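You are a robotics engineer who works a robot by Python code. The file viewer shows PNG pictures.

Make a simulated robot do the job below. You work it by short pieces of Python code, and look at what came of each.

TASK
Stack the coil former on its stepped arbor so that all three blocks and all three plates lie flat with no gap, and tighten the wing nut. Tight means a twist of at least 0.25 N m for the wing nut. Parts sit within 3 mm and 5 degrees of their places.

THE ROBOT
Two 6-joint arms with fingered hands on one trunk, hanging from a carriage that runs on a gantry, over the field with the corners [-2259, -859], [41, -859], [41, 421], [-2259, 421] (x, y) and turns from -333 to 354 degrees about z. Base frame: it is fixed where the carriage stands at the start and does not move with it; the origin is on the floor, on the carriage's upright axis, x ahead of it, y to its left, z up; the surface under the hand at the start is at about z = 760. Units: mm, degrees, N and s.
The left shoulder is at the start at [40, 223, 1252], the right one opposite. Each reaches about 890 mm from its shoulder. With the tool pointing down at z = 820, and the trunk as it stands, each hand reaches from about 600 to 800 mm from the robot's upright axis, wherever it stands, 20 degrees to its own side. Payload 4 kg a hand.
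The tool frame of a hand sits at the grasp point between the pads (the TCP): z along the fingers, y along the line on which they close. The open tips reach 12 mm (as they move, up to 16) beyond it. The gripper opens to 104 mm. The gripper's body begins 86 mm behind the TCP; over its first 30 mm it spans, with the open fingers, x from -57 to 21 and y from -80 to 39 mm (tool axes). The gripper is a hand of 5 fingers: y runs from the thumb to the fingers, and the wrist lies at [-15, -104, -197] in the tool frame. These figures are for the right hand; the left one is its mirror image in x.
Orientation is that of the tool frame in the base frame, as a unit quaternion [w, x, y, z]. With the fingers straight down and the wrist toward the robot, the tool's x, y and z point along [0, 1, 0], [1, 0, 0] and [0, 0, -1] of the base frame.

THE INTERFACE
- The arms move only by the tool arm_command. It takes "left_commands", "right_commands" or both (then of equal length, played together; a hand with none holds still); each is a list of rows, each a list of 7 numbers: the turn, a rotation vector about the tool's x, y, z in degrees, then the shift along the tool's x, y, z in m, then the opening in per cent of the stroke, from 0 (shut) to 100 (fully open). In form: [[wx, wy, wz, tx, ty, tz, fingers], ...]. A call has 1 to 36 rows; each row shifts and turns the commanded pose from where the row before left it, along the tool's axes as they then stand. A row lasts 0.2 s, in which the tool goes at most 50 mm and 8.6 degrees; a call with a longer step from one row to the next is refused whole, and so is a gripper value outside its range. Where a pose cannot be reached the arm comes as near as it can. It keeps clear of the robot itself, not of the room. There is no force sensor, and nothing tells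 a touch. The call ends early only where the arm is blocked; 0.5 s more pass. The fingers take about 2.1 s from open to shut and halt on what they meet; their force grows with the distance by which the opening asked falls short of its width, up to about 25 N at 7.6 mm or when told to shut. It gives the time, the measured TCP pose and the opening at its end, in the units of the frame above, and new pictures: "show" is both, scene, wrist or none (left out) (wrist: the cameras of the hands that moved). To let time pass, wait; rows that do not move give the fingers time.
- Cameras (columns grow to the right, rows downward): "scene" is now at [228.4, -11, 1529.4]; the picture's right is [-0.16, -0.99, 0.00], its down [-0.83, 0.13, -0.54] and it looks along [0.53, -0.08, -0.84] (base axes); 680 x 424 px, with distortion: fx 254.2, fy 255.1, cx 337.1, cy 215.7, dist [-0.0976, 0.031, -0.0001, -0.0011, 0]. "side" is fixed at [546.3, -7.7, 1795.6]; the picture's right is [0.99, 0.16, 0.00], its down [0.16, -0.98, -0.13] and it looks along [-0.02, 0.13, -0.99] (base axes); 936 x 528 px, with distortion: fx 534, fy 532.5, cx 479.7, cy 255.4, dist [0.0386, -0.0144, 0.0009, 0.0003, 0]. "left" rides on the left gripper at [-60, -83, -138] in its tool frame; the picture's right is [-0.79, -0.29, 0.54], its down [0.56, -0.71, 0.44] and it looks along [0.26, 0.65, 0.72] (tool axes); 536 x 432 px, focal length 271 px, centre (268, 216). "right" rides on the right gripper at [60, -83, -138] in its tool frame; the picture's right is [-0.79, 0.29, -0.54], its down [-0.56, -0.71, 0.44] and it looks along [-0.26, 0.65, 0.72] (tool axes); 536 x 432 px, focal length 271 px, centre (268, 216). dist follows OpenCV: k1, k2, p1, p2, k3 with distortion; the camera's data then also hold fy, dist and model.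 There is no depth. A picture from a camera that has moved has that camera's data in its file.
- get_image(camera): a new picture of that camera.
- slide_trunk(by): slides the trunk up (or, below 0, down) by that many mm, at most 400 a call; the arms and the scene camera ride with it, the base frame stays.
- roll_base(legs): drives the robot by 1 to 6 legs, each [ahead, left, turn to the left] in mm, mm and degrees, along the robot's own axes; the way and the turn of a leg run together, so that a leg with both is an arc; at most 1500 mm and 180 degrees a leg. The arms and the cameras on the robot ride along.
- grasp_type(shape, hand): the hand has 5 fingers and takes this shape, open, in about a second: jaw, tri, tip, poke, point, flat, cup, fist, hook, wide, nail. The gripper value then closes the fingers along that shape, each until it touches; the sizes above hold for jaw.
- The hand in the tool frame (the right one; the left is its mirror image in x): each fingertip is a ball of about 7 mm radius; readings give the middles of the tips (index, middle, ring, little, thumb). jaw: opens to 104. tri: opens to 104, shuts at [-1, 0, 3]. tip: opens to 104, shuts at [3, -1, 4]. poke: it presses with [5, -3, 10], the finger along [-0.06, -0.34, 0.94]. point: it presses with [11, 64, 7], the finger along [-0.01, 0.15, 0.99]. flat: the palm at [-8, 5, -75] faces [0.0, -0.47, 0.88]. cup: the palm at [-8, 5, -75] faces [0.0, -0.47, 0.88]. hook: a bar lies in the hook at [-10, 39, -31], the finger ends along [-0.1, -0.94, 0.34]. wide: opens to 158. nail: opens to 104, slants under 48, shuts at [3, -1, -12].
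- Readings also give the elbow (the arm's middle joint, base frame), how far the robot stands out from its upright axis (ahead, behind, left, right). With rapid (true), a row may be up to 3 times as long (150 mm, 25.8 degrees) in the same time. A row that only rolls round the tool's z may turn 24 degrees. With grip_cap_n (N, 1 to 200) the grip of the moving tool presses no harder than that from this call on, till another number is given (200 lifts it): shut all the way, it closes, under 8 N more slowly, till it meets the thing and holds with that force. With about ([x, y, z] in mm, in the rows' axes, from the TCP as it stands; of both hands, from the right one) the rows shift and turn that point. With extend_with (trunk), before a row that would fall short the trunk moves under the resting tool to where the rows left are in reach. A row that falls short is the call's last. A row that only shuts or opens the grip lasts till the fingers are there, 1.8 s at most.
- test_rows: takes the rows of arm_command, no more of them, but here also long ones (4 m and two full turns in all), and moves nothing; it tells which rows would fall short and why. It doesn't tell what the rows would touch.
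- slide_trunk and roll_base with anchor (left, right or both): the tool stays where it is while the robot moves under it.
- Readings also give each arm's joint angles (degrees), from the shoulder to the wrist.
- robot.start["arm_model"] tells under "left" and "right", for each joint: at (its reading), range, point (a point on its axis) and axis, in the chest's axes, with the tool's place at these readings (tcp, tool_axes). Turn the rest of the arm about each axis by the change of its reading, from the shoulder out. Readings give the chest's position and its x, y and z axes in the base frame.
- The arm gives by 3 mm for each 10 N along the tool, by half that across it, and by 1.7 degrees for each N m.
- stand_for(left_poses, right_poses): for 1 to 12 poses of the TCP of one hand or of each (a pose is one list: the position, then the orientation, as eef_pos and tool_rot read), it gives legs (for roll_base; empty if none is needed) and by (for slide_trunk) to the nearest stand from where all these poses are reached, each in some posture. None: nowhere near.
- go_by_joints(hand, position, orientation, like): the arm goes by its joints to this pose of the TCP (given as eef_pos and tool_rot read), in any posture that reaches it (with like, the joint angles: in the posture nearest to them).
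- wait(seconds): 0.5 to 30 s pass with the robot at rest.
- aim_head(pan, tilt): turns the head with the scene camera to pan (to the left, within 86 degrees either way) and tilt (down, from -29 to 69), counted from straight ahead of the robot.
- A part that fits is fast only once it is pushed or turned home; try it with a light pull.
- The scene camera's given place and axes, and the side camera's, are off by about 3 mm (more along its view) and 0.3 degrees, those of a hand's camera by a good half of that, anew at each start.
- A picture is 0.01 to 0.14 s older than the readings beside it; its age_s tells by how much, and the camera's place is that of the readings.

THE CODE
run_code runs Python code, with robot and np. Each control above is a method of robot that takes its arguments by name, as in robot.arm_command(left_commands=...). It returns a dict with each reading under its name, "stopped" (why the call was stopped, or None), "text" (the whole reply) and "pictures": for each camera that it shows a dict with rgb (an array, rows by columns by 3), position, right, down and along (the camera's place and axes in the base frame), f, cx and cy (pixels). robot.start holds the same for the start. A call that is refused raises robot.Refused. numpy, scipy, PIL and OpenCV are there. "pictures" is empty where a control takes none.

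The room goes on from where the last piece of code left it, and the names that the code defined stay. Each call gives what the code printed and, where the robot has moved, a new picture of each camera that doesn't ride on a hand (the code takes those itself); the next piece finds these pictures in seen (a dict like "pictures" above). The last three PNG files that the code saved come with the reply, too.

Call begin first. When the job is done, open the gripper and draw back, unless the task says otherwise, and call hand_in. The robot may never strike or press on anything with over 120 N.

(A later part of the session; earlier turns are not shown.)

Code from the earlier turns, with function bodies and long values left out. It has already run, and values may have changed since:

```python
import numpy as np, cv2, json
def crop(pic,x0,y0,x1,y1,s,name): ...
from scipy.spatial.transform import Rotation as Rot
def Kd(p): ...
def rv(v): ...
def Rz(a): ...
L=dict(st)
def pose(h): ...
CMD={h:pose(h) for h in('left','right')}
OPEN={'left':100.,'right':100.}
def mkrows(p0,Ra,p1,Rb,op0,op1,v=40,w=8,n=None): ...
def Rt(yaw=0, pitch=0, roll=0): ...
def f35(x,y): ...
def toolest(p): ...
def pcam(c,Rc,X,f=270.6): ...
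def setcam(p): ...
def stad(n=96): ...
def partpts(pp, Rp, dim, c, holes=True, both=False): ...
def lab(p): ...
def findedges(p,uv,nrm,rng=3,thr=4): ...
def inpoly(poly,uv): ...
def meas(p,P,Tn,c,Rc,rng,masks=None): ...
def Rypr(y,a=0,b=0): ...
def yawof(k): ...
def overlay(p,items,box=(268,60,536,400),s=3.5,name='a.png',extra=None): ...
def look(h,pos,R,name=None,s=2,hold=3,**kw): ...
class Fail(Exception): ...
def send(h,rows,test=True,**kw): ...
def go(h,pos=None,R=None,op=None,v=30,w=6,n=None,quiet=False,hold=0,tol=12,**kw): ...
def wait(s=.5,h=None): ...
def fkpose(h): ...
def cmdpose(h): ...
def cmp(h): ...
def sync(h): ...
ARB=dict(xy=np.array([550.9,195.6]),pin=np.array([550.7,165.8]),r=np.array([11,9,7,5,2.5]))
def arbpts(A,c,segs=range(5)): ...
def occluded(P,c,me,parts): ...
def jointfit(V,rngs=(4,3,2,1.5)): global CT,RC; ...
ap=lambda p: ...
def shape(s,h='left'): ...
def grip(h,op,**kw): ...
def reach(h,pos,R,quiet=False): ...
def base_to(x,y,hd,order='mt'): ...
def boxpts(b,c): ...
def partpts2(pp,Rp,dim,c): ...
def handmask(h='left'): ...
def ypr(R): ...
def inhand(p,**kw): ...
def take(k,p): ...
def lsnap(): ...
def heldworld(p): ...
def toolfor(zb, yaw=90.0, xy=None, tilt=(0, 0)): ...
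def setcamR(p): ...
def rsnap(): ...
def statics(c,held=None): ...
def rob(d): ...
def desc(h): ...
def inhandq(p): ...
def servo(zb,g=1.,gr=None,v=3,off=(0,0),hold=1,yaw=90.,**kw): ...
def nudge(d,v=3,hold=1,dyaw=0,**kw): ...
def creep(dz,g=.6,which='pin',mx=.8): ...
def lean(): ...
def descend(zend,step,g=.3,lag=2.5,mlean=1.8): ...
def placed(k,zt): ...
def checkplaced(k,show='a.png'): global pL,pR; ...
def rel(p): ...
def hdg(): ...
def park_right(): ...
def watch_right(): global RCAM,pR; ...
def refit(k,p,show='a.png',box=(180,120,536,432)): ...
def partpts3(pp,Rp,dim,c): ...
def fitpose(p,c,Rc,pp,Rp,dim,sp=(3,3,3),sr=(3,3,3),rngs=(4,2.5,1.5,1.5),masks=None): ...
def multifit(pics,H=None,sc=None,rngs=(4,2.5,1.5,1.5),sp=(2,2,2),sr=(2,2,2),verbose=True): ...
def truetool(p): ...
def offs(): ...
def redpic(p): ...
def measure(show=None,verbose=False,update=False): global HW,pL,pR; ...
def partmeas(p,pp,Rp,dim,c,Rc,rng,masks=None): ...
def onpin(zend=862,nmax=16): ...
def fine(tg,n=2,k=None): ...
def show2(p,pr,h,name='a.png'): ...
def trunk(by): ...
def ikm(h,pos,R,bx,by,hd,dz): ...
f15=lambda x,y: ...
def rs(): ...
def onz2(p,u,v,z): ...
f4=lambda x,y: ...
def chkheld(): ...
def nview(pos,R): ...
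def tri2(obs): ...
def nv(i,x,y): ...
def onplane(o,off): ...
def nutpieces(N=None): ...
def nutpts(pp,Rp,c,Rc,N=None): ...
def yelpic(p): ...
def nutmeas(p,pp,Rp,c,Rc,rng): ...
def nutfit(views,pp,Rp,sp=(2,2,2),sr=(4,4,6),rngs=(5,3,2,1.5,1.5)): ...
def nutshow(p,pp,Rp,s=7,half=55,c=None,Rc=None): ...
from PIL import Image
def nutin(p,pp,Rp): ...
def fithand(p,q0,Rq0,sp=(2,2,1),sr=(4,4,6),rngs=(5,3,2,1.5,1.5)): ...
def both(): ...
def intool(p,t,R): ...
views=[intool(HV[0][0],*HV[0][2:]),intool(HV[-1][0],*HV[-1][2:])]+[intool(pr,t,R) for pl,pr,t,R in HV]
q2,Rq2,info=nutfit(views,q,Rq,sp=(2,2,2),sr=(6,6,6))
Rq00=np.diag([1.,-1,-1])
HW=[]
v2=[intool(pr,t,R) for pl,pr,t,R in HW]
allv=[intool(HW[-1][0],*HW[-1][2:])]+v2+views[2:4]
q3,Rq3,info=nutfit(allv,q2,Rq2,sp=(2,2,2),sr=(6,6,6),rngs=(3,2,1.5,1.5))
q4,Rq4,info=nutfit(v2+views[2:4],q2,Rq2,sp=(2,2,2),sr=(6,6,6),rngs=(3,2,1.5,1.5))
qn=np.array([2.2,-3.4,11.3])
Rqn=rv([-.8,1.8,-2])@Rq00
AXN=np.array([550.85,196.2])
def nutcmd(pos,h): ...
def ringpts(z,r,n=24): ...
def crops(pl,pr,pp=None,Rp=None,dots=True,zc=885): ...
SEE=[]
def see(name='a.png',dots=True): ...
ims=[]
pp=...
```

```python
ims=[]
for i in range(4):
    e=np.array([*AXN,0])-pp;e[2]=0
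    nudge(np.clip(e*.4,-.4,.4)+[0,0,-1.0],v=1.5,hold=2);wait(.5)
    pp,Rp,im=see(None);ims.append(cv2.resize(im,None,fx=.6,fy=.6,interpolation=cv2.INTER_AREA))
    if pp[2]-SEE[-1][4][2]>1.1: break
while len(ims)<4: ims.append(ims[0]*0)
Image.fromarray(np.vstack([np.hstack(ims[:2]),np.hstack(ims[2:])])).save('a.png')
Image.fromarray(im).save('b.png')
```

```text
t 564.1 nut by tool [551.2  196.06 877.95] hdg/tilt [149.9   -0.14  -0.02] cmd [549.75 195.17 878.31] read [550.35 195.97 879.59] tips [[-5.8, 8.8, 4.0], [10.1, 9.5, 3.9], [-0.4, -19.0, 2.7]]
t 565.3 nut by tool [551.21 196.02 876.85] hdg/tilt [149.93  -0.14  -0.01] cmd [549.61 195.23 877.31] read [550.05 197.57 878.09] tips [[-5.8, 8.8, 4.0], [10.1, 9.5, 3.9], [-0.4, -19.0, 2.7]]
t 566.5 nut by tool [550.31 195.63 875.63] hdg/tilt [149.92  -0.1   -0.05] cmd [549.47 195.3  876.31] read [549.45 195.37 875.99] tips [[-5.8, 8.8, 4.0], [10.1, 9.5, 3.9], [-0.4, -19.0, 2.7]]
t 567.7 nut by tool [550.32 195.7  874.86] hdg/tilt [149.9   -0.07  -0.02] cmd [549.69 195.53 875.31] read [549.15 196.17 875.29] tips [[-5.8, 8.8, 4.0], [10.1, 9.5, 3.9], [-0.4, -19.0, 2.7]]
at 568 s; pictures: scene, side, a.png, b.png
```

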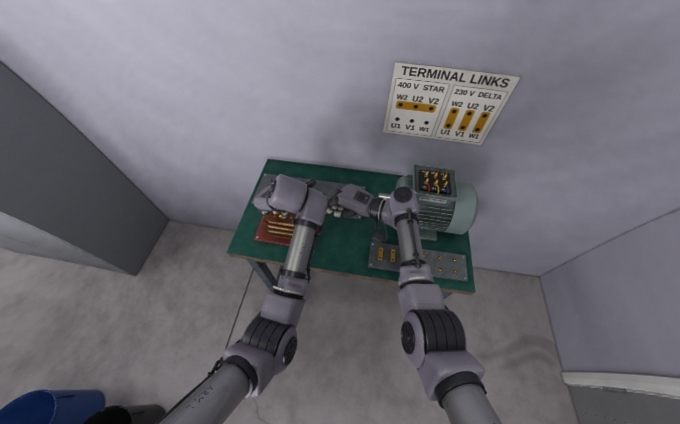

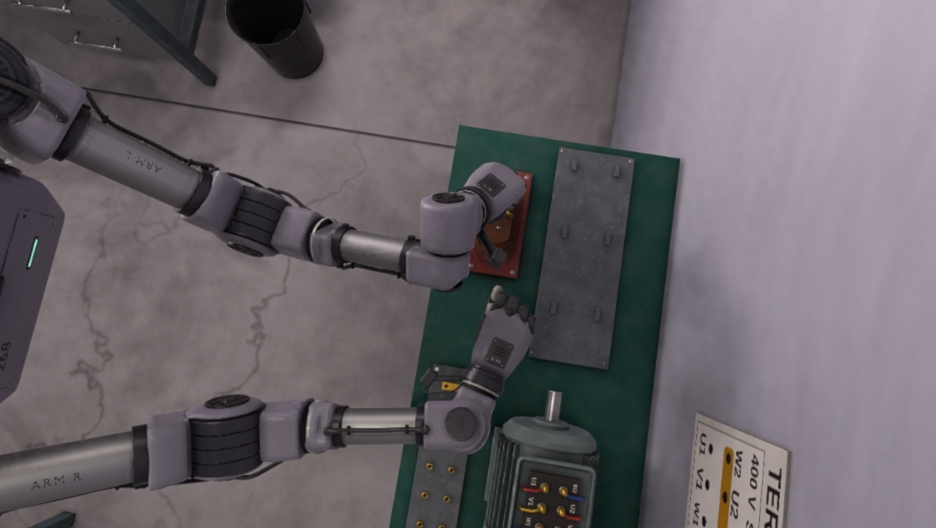

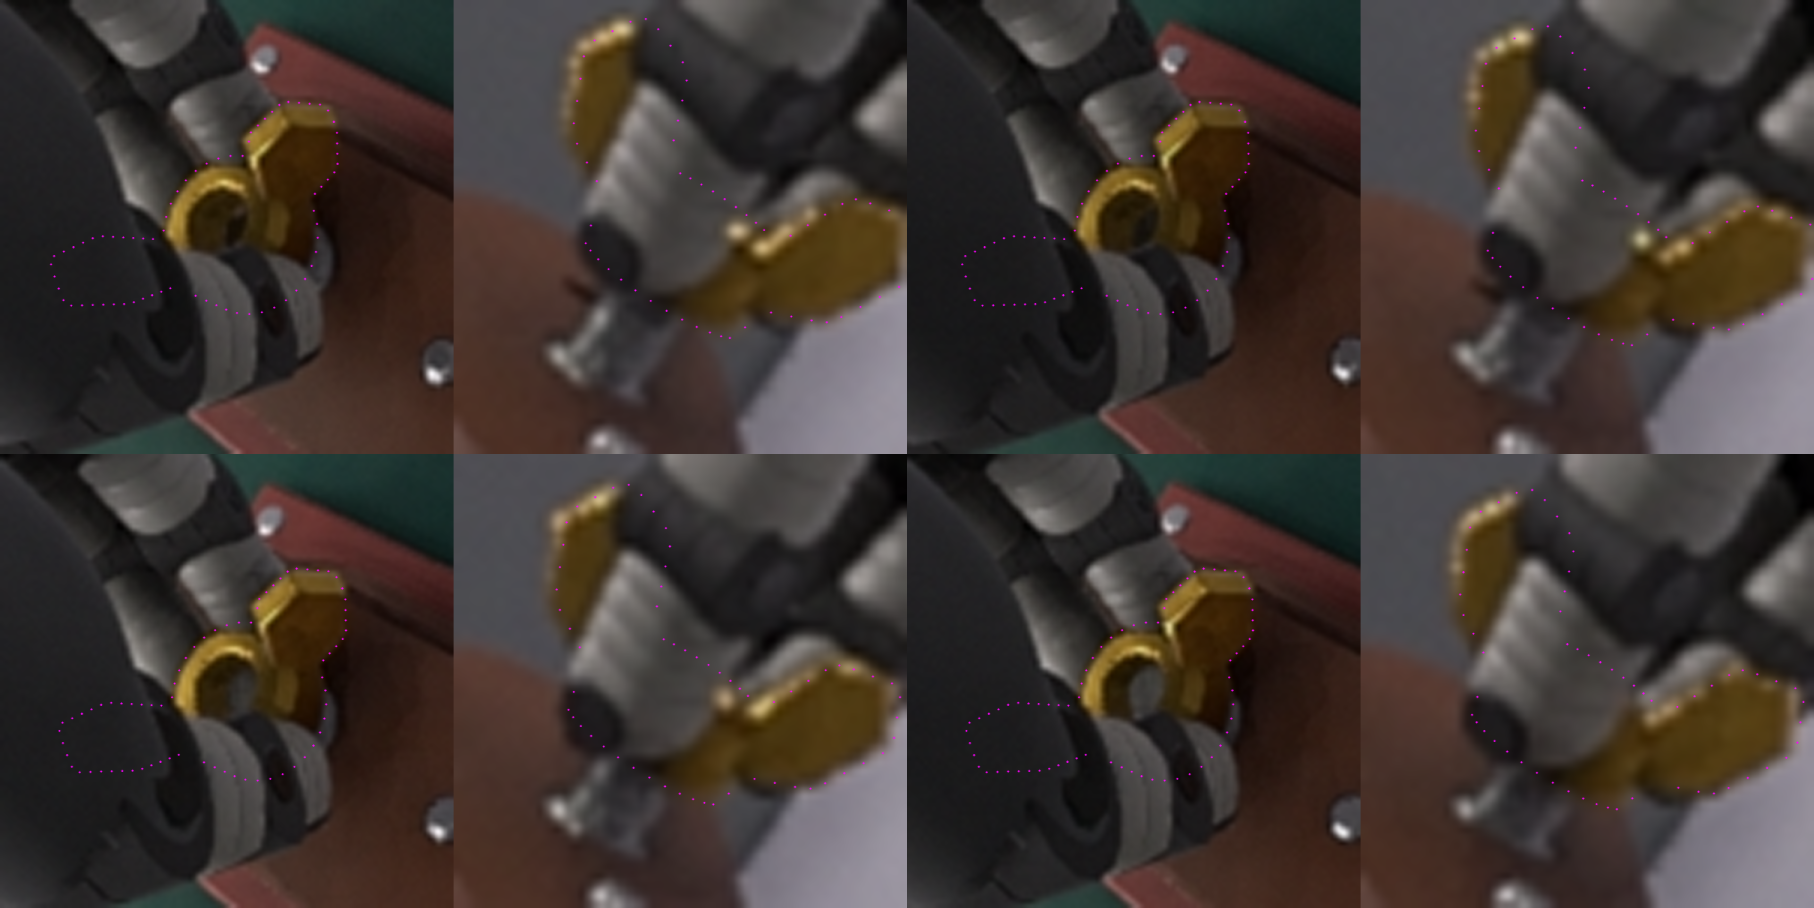

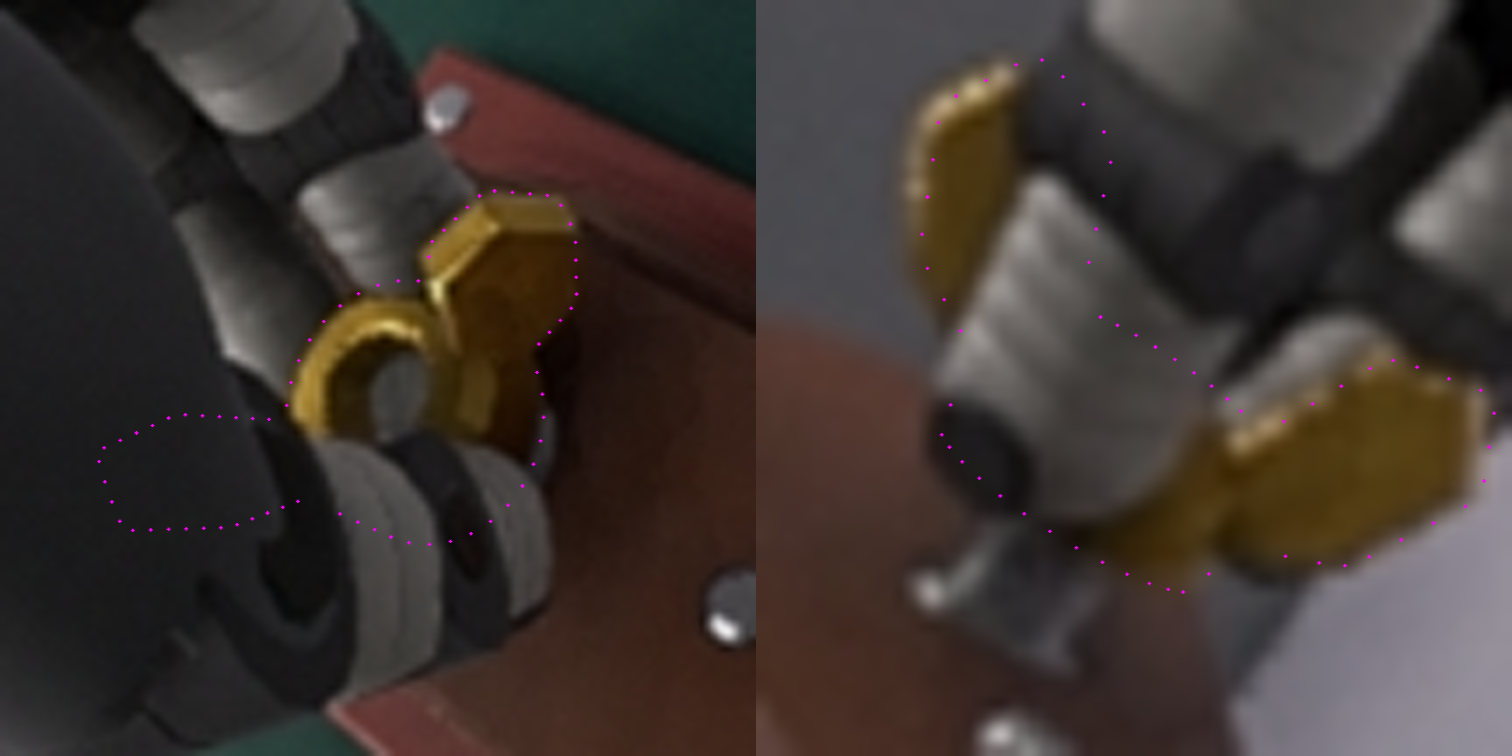

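```python
ims=[]
for i in range(4):
    e=np.array([*AXN,0])-pp;e[2]=0
    nudge(np.clip(e*.4,-.4,.4)+[0,0,-1.0],v=1.5,hold=2);wait(.5)
    pp,Rp,im=see(None);ims.append(cv2.resize(im,None,fx=.6,fy=.6,interpolation=cv2.INTER_AREA))
    if pp[2]-SEE[-1][4][2]>.7: break
while len(ims)<4: ims.append(ims[0]*0)
Image.fromarray(np.vstack([np.hstack(ims[:2]),np.hstack(ims[2:])])).save('a.png')
Image.fromarray(im).save('b.png')
```

```text
t 568.9 nut by tool [550.62 195.96 873.9 ] hdg/tilt [149.91  -0.08  -0.03] cmd [549.9  195.73 874.31] read [550.55 196.07 874.79] tips [[-5.8, 8.8, 4.0], [10.1, 9.5, 3.9], [-0.4, -19.0, 2.7]]
t 570.1 nut by tool [550.64 195.93 873.96] hdg/tilt [149.91  -0.08  -0.02] cmd [549.99 195.82 873.31] read [550.55 196.07 874.79] tips [[-5.8, 8.8, 4.0], [10.1, 9.5, 3.9], [-0.4, -19.0, 2.7]]
t 571.3 nut by tool [550.94 195.92 872.2 ] hdg/tilt [149.93  -0.12  -0.01] cmd [550.07 195.93 872.31] read [550.75 196.77 872.59] tips [[-5.8, 8.8, 4.0], [9.3, 9.2, 4.5], [-0.2, -19.4, 3.9]]
t 572.5 nut by tool [551.1  195.68 870.77] hdg/tilt [149.93  -0.17   0.02] cmd [550.04 196.04 871.31] read [551.55 195.97 871.19] tips [[-5.8, 8.8, 4.0], [9.3, 9.2, 4.5], [-0.2, -19.4, 3.9]]
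at 573 s; pictures: scene, side, a.png, b.png
```

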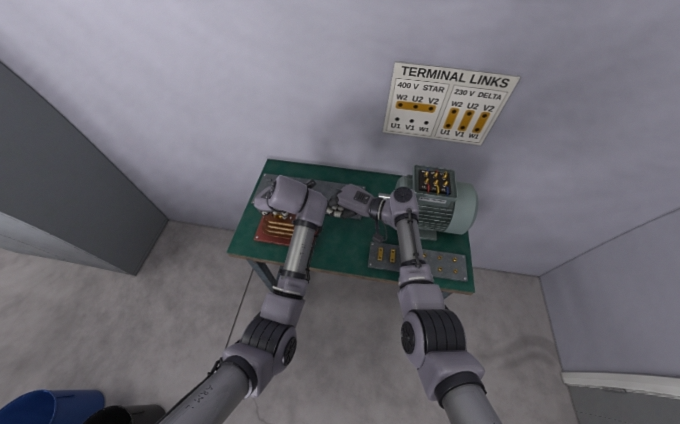

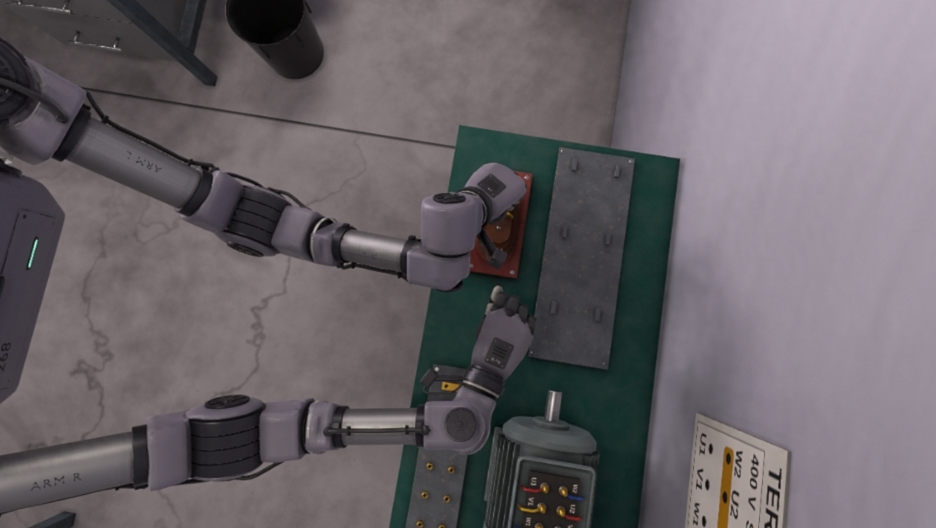

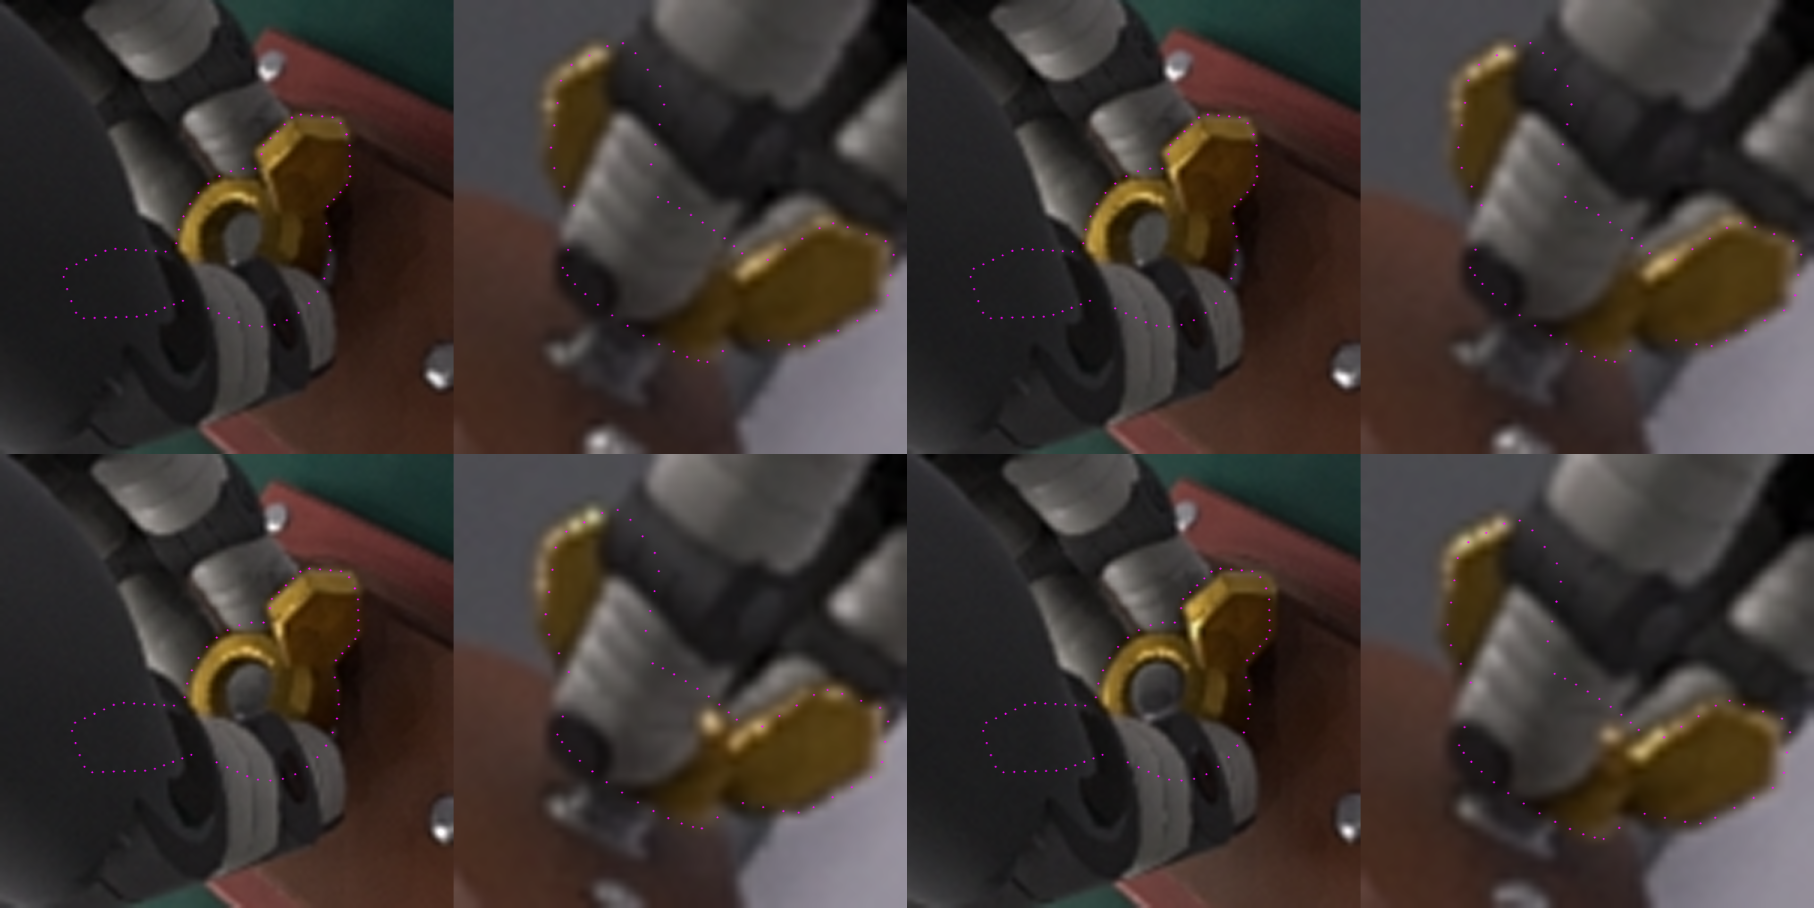

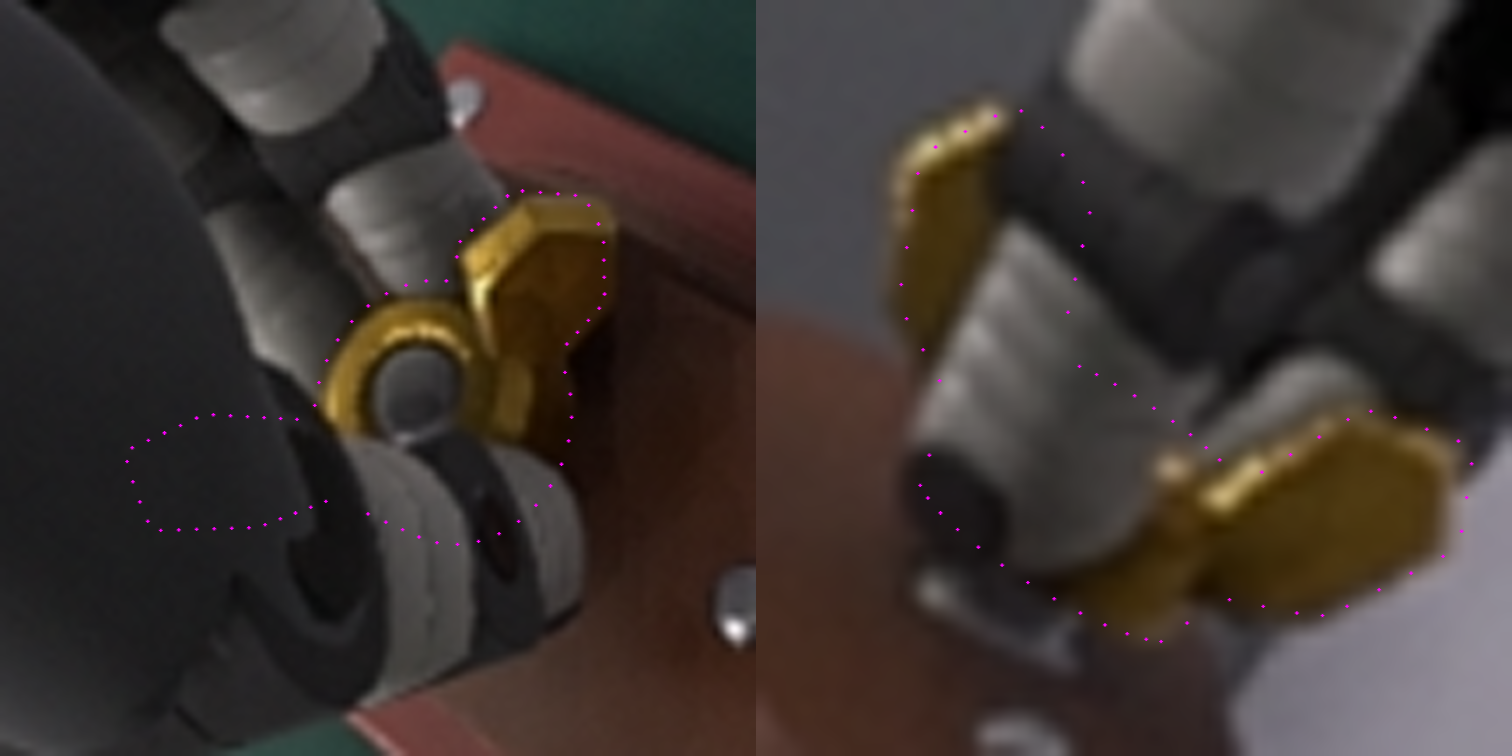

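```python
ims=[]
for i in range(2):
    nudge([0,0,-1.0],v=1.5,hold=2);wait(.5)
    pp,Rp,im=see(None);ims.append(im)
    pl,pr=SEE[-1][:2]
    a,b,info=nutfit([intool(pl,np.zeros(3),np.eye(3)),intool(pr,np.zeros(3),np.eye(3))],pp,Rp,rngs=(3,2,1.5,1.5));print('   fit',a,ypr(b),info)
    if pp[2]-SEE[-1][4][2]>.7: break
Image.fromarray(np.vstack(ims)).save('a.png')
```

```text
t 573.7 nut by tool [551.36 195.82 870.28] hdg/tilt [149.93  -0.18  -0.02] cmd [550.04 196.04 870.31] read [551.65 196.07 870.69] tips [[-5.8, 8.8, 4.0], [9.3, 9.2, 4.5], [-0.2, -19.4, 3.9]]
   fit [550.14 195.22 870.55] [151.2   -1.1    0.14] ([47, 34], 0.91)
t 574.9 nut by tool [551.44 195.92 869.81] hdg/tilt [149.94  -0.13  -0.11] cmd [550.04 196.04 869.31] read [551.17 195.36 871.58] tips [[-5.8, 8.8, 4.0], [9.6, 8.6, 3.2], [-0.2, -19.4, 3.9]]
   fit [550.18 195.1  870.6 ] [150.78  -0.9   -0.17] ([46, 34], 0.84)
at 575 s; pictures: scene, side, a.png
```

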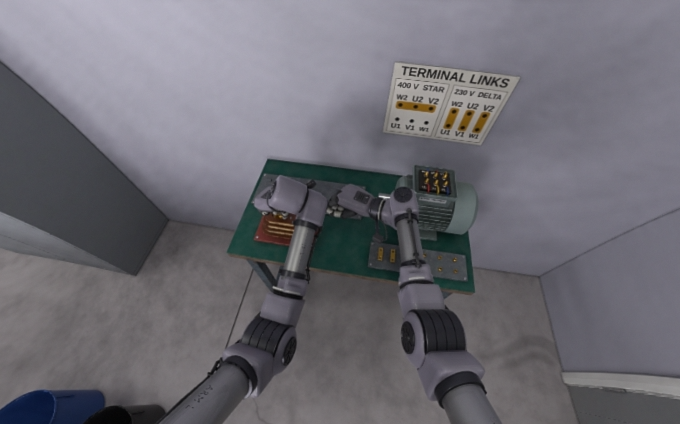

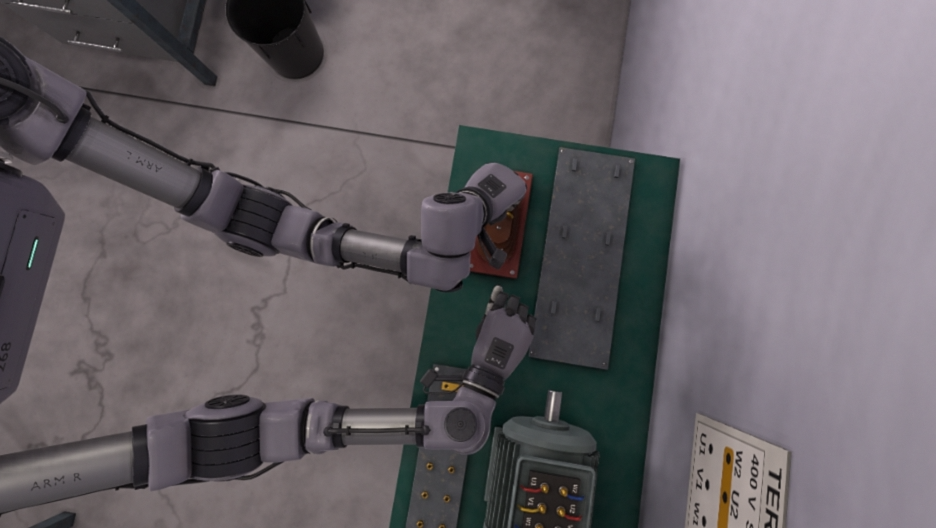

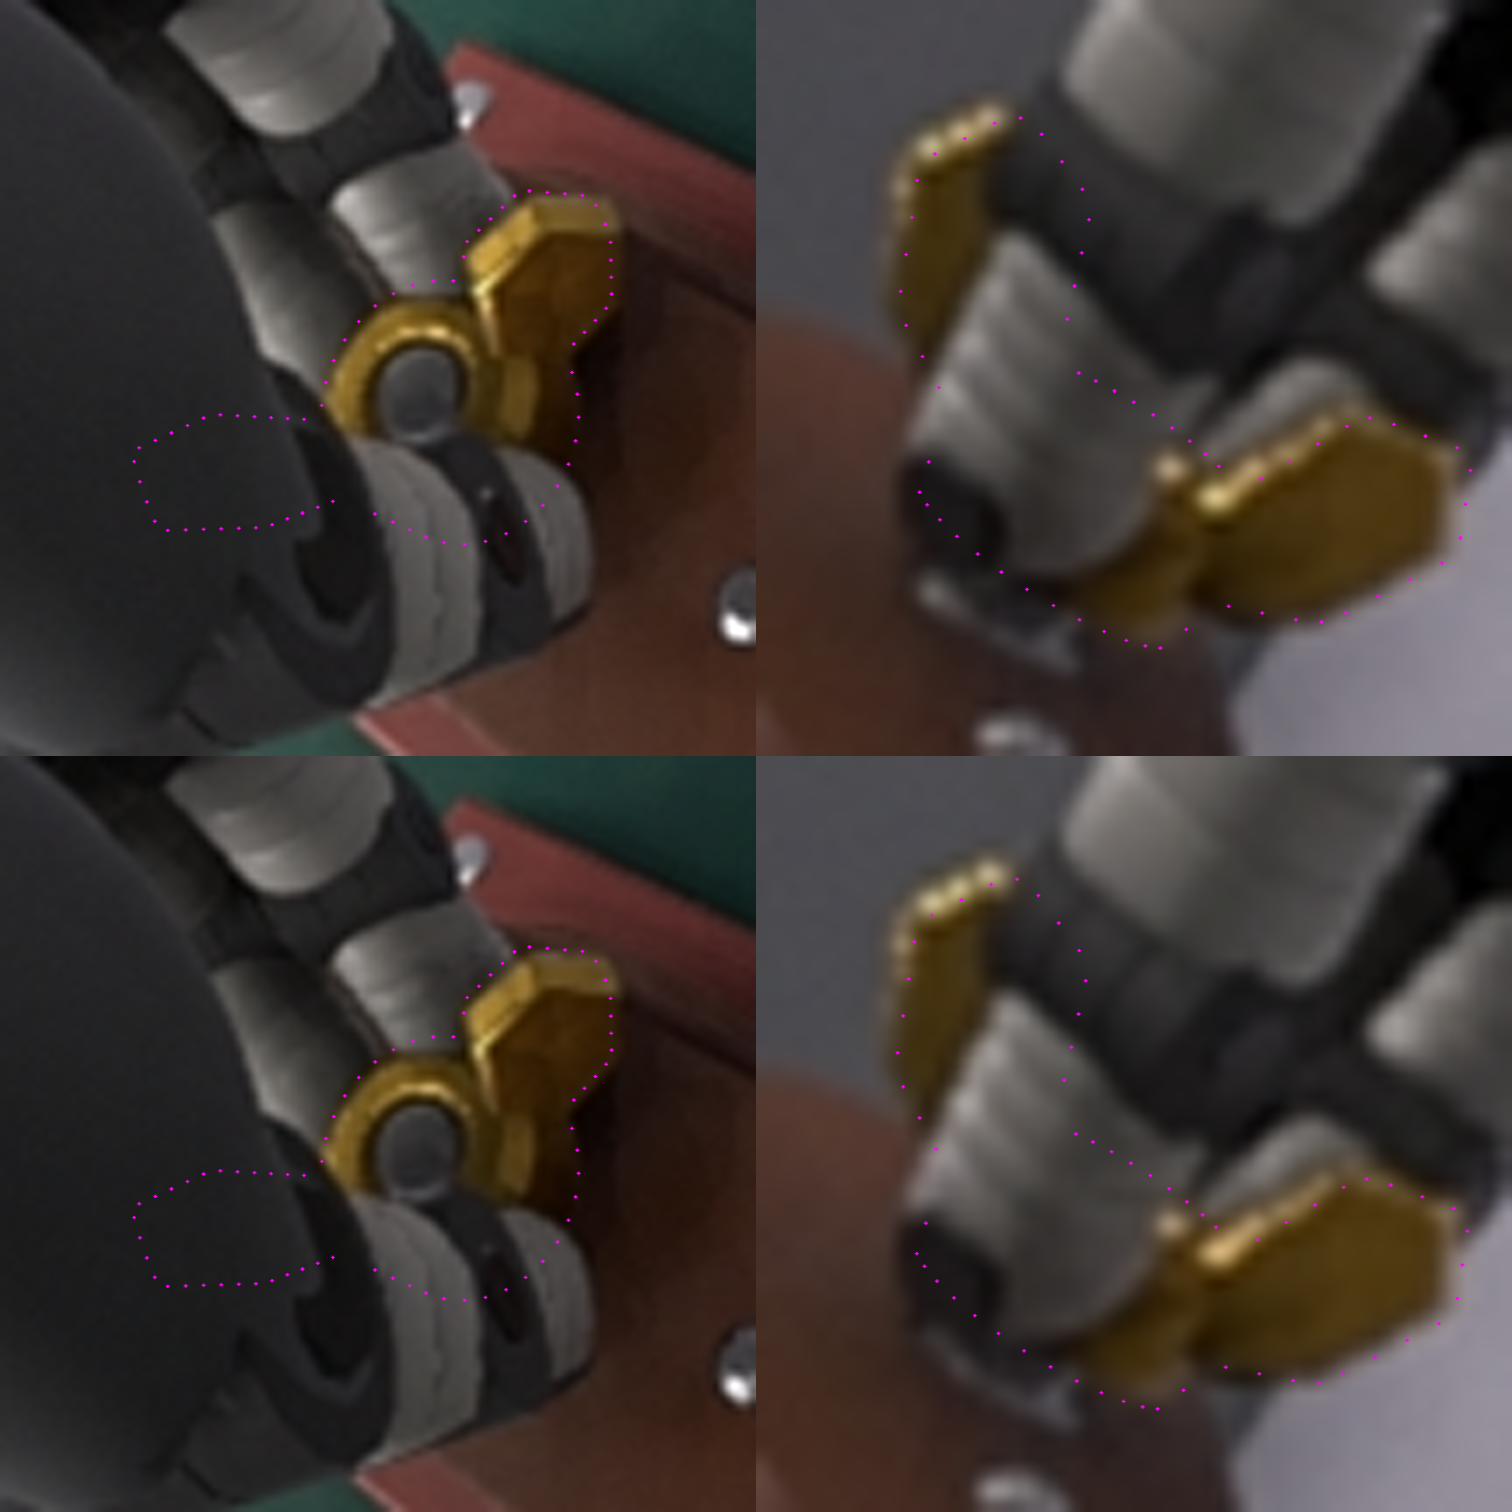

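```python
I3=np.eye(3);Z3=np.zeros(3)
def turn(d,dz=0,dxy=(0,0),w=6,hold=2):
    t,R=CMD['left'];c=t+R@qn;n=int(max(1,np.ceil(abs(d)/w)));rows=[];pa,Ra=t,R
    for i in range(1,n+1):
        Rb=Rz(d*i/n)@R;pb=c+np.array([dxy[0],dxy[1],dz])*i/n-Rb@qn
        rows+=mkrows(pa,Ra,pb,Rb,OPEN['left'],OPEN['left'],n=1);pa,Ra=pb,Rb
    rows+=[[0,0,0,0,0,0,float(OPEN['left'])]]*hold
    send('left',rows);CMD['left']=(pa,Ra)
def fitworld(pp,Rp,**k):
    pl,pr=SEE[-1][:2]
    a,b,info=nutfit([intool(pl,Z3,I3),intool(pr,Z3,I3)],pp,Rp,rngs=(4,3,2,1.5,1.5),**k);print('   fit',a,ypr(b),info);return a,b
ims=[]
for i in range(3):
    e=AXN-pp[:2]
    turn(-30,-.15,np.clip(e*.5,-.6,.6));wait(.5)
    pp,Rp,im=see(None);ims.append(cv2.resize(im,None,fx=.6,fy=.6,interpolation=cv2.INTER_AREA))
    fitworld(pp,Rp)
while len(ims)<4: ims.append(ims[0]*0)
Image.fromarray(np.vstack([np.hstack(ims[:2]),np.hstack(ims[2:])])).save('a.png')
```

```text
t 576.9 nut by tool [551.12 195.84 870.28] hdg/tilt [120.18  -0.2   -0.14] cmd [549.74 196.18 869.16] read [550.51 196.77 871.08] tips [[-5.8, 8.8, 4.0], [10.2, 8.9, 3.9], [0.8, -19.2, 4.4]]
   fit [549.99 195.79 870.7 ] [121.43  -1.92   0.4 ] ([44, 22], 0.74)
t 578.9 nut by tool [550.3  195.77 870.21] hdg/tilt [89.78 -0.16 -0.19] cmd [549.61 196.36 869.01] read [550.47 195.4  869.87] tips [[-5.8, 8.8, 4.0], [10.4, 10.9, 3.8], [-0.5, -19.0, 3.3]]
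   fit [550.79 194.6  870.08] [90.02  2.29 -1.95] ([45, 22], 0.82)
t 580.9 nut by tool [550.22 196.57 869.9 ] hdg/tilt [59.83 -0.2  -0.36] cmd [549.88 196.57 868.86] read [550.74 196.16 870.87] tips [[-6.0, 10.1, 3.5], [10.4, 10.9, 3.8], [0.2, -18.4, 3.0]]
   fit [550.68 196.57 869.5 ] [60.98 -0.81  0.39] ([53, 26], 0.87)
at 581 s; pictures: scene, side, a.png
```

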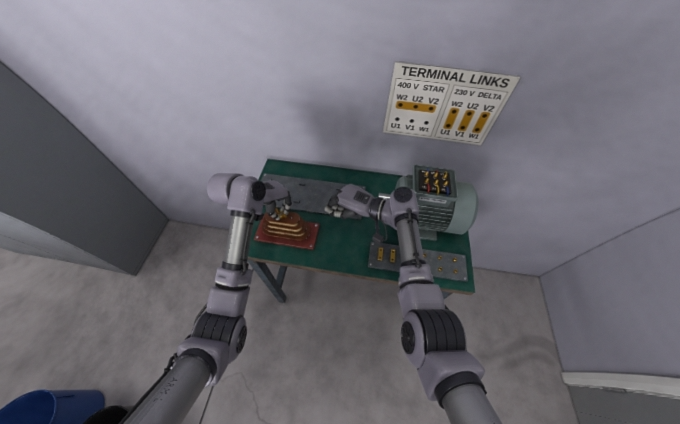

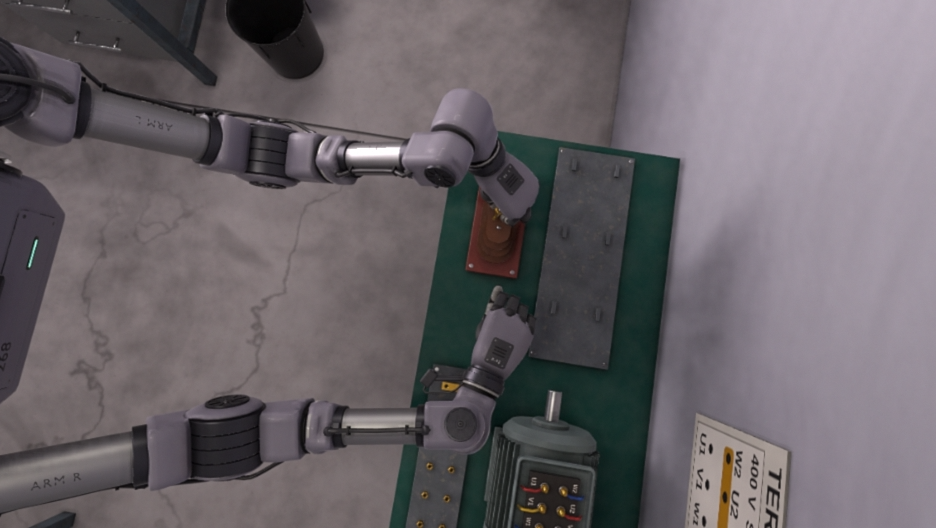

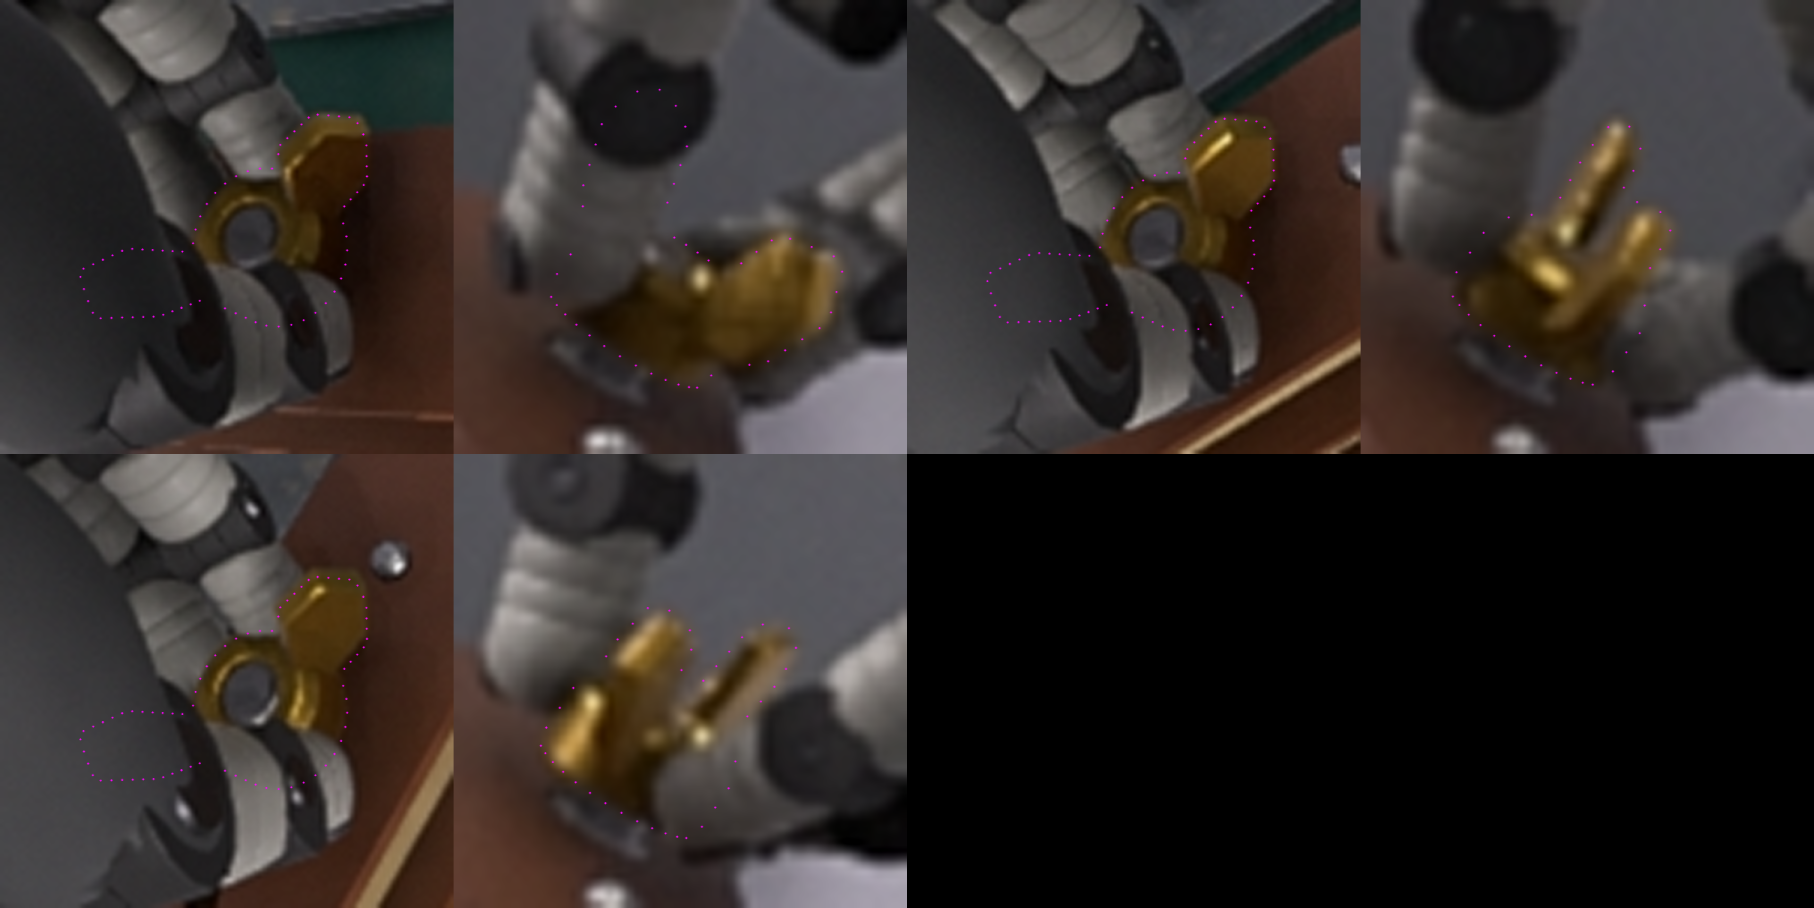

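```python
ims=[]
for i in range(2):
    e=AXN-pp[:2]
    turn(-30,-.15,np.clip(e*.5,-.6,.6));wait(.5)
    pp,Rp,im=see(None);ims.append(cv2.resize(im,None,fx=.6,fy=.6,interpolation=cv2.INTER_AREA))
    fitworld(pp,Rp)
for i in range(2):
    nudge([0,0,1.6],v=1.5,hold=2);wait(.5)
    pp,Rp,im=see(None);ims.append(cv2.resize(im,None,fx=.6,fy=.6,interpolation=cv2.INTER_AREA))
    fitworld(pp,Rp)
Image.fromarray(np.vstack([np.hstack(ims[:2]),np.hstack(ims[2:])])).save('a.png')
```

```text
t 583.0 nut by tool [550.27 197.25 870.57] hdg/tilt [29.86 -0.18  0.02] cmd [550.2  196.39 868.71] read [550.18 196.63 870.79] tips [[-6.0, 10.1, 3.5], [10.4, 10.9, 3.8], [0.2, -18.4, 3.0]]
   fit [550.74 196.97 869.91] [35.32 -1.4  -2.2 ] ([54, 19], 0.86)
t 584.9 nut by tool [551.51 197.52 870.01] hdg/tilt [-0.19 -0.07 -0.35] cmd [550.49 195.86 868.56] read [550.72 197.51 871.17] tips [[-6.0, 10.1, 3.5], [9.2, 10.5, 3.8], [0.2, -18.4, 3.0]]
   fit [551.51 197.28 869.9 ] [ 7.93 -2.21 -3.57] ([53, 13], 0.82)
t 586.7 nut by tool [550.88 197.59 870.09] hdg/tilt [-0.09 -0.09 -0.22] cmd [550.49 195.86 870.16] read [549.71 196.13 870.58] tips [[-6.0, 10.1, 3.5], [9.2, 10.5, 3.8], [1.2, -18.0, 2.6]]
   fit [551.54 197.33 869.72] [ 5.36 -2.12 -3.24] ([54, 11], 0.83)
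t 588.5 nut by tool [552.73 197.38 876.05] hdg/tilt [-0.14 -0.23 -0.17] cmd [550.49 195.86 871.76] read [552.22 197.05 876.18] tips [[-5.8, 6.9, 2.6], [10.0, 9.2, 3.5], [0.3, -12.5, 1.7]]
   fit [550.08 197.07 876.19] [-5.58  6.24 -1.29] ([16, 10], 0.94)
at 588 s; pictures: scene, side, a.png
```

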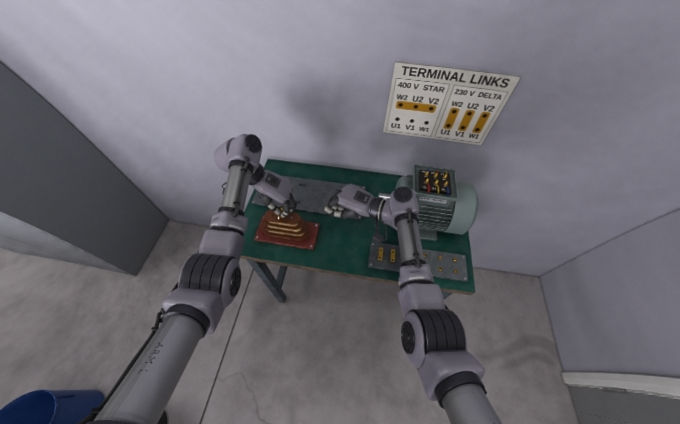

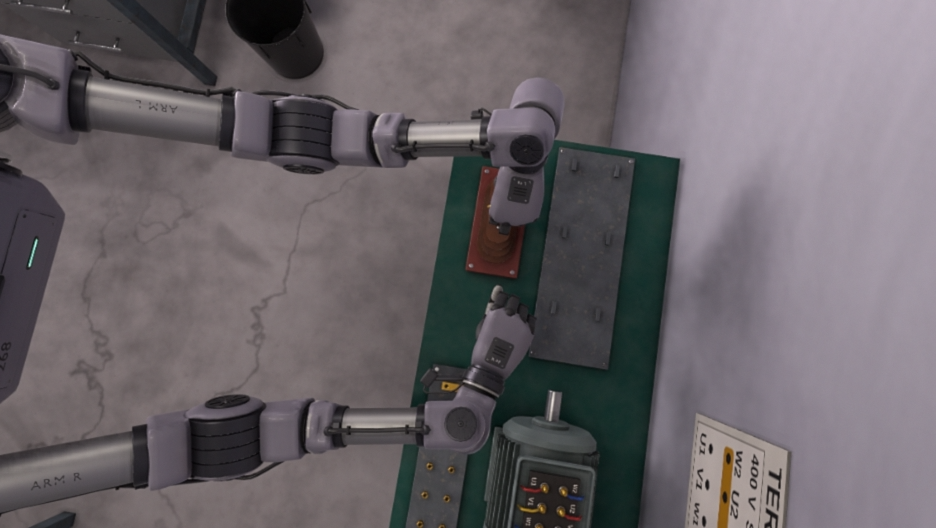

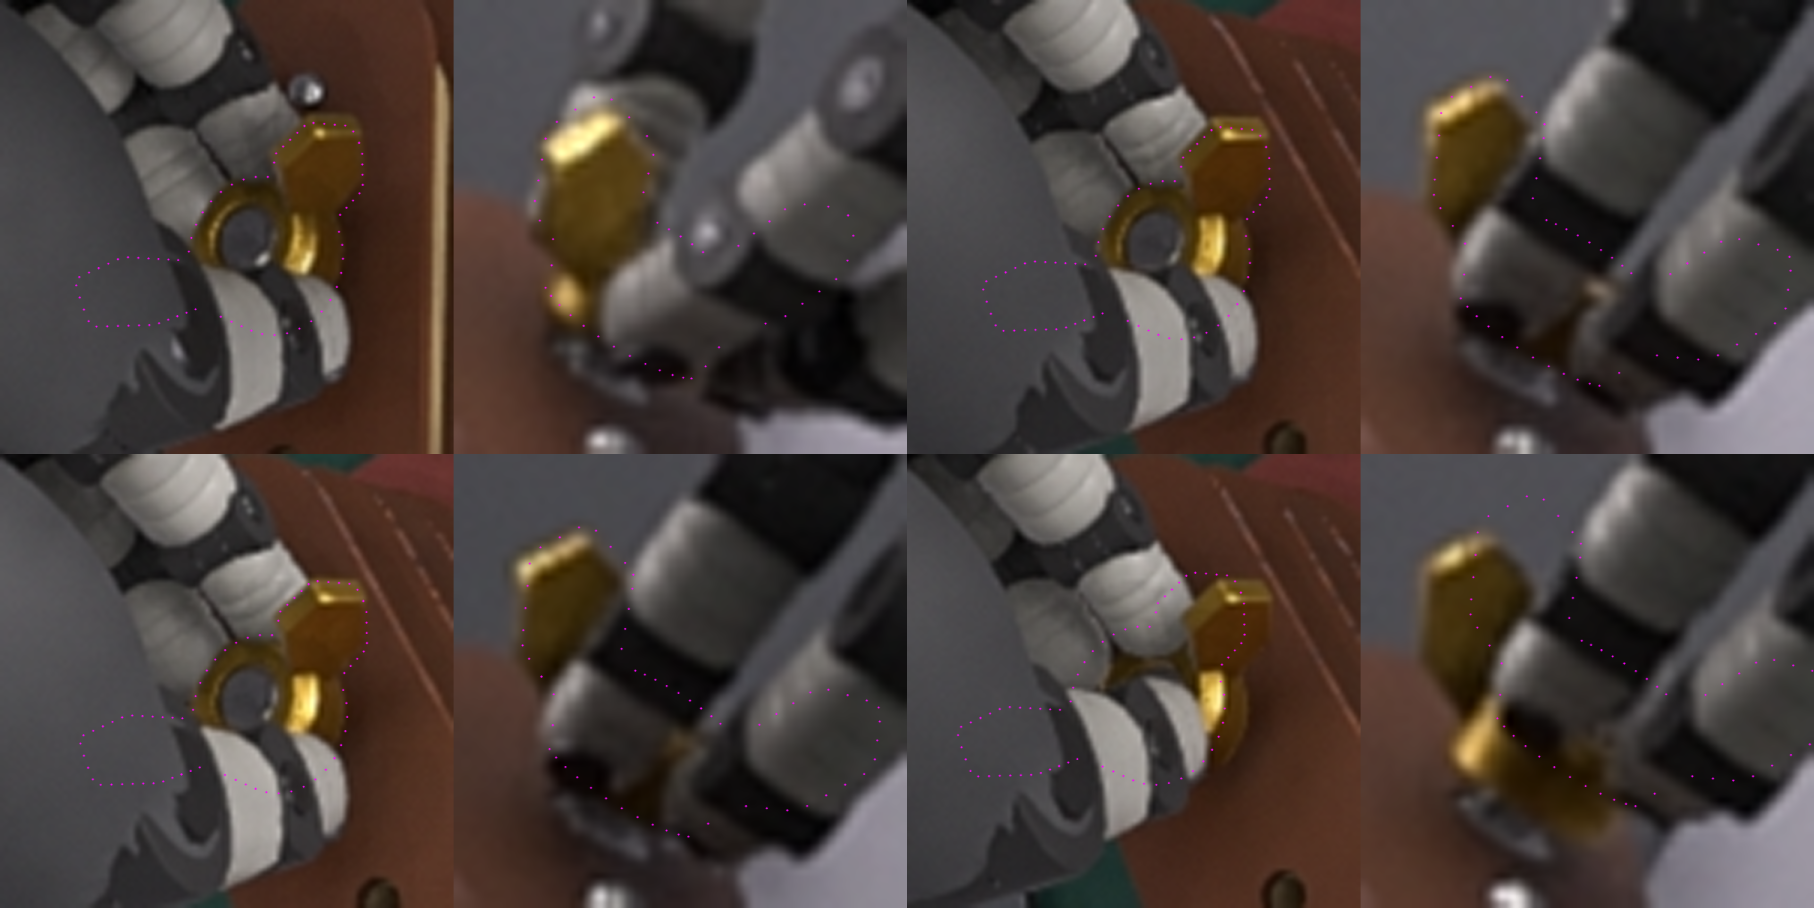

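```python
nudge([0,0,2.5],v=2.5,hold=0)
grip('left',36);wait(.8)
nudge([0,0,30],v=8,hold=2);wait(.5)
def nutstate(h0,z0,name='a.png',cams='lr',verbose=True,search=True):
    pl,pr=both();V=[]
    if 'l' in cams: V.append((pl,pl['c'],pl['Rc']))
    if 'r' in cams: V.append(intool(pr,Z3,I3))
    best=None
    for dh in ((-12,0,12) if search else (0,)):
        a,b,info=nutfit(V,np.array([*AXN,z0]),Rz(h0+dh),sp=(.5,.5,3),sr=(.5,.5,15),rngs=(5,3,2,1.5,1.5))
        sc=sum(info[0])/(.5+info[1])
        if best is None or sc>best[0]: best=(sc,a,b,info)
    sc,a,b,info=best
    if verbose: print('t',L['time'],'nut',a,ypr(b),info)
    im=crops(pl,pr,a,b,zc=878)
    if name: Image.fromarray(im).save(name)
    NS.append((L['time'],a,ypr(b)[0],pl,pr))
    return a,ypr(b)[0],im
NS=[]
a,h,im=nutstate(5,869.8)
crop(NS[-1][3],0,0,536,432,2,'b.png')
```

```text
left 36 opening 38.0 [[-8.0, 26.4, 3.2], [10.4, 26.1, 4.7], [26.4, -7.8, -55.3], [42.6, -9.4, -62.0], [0.2, -27.5, 2.8]] t 590.2
t 592.8 nut [550.92 196.42 869.18] [ 0.88 -0.43 -0.51] ([57, 54], 0.96)
at 593 s; pictures: scene, side, a.png, b.png
```

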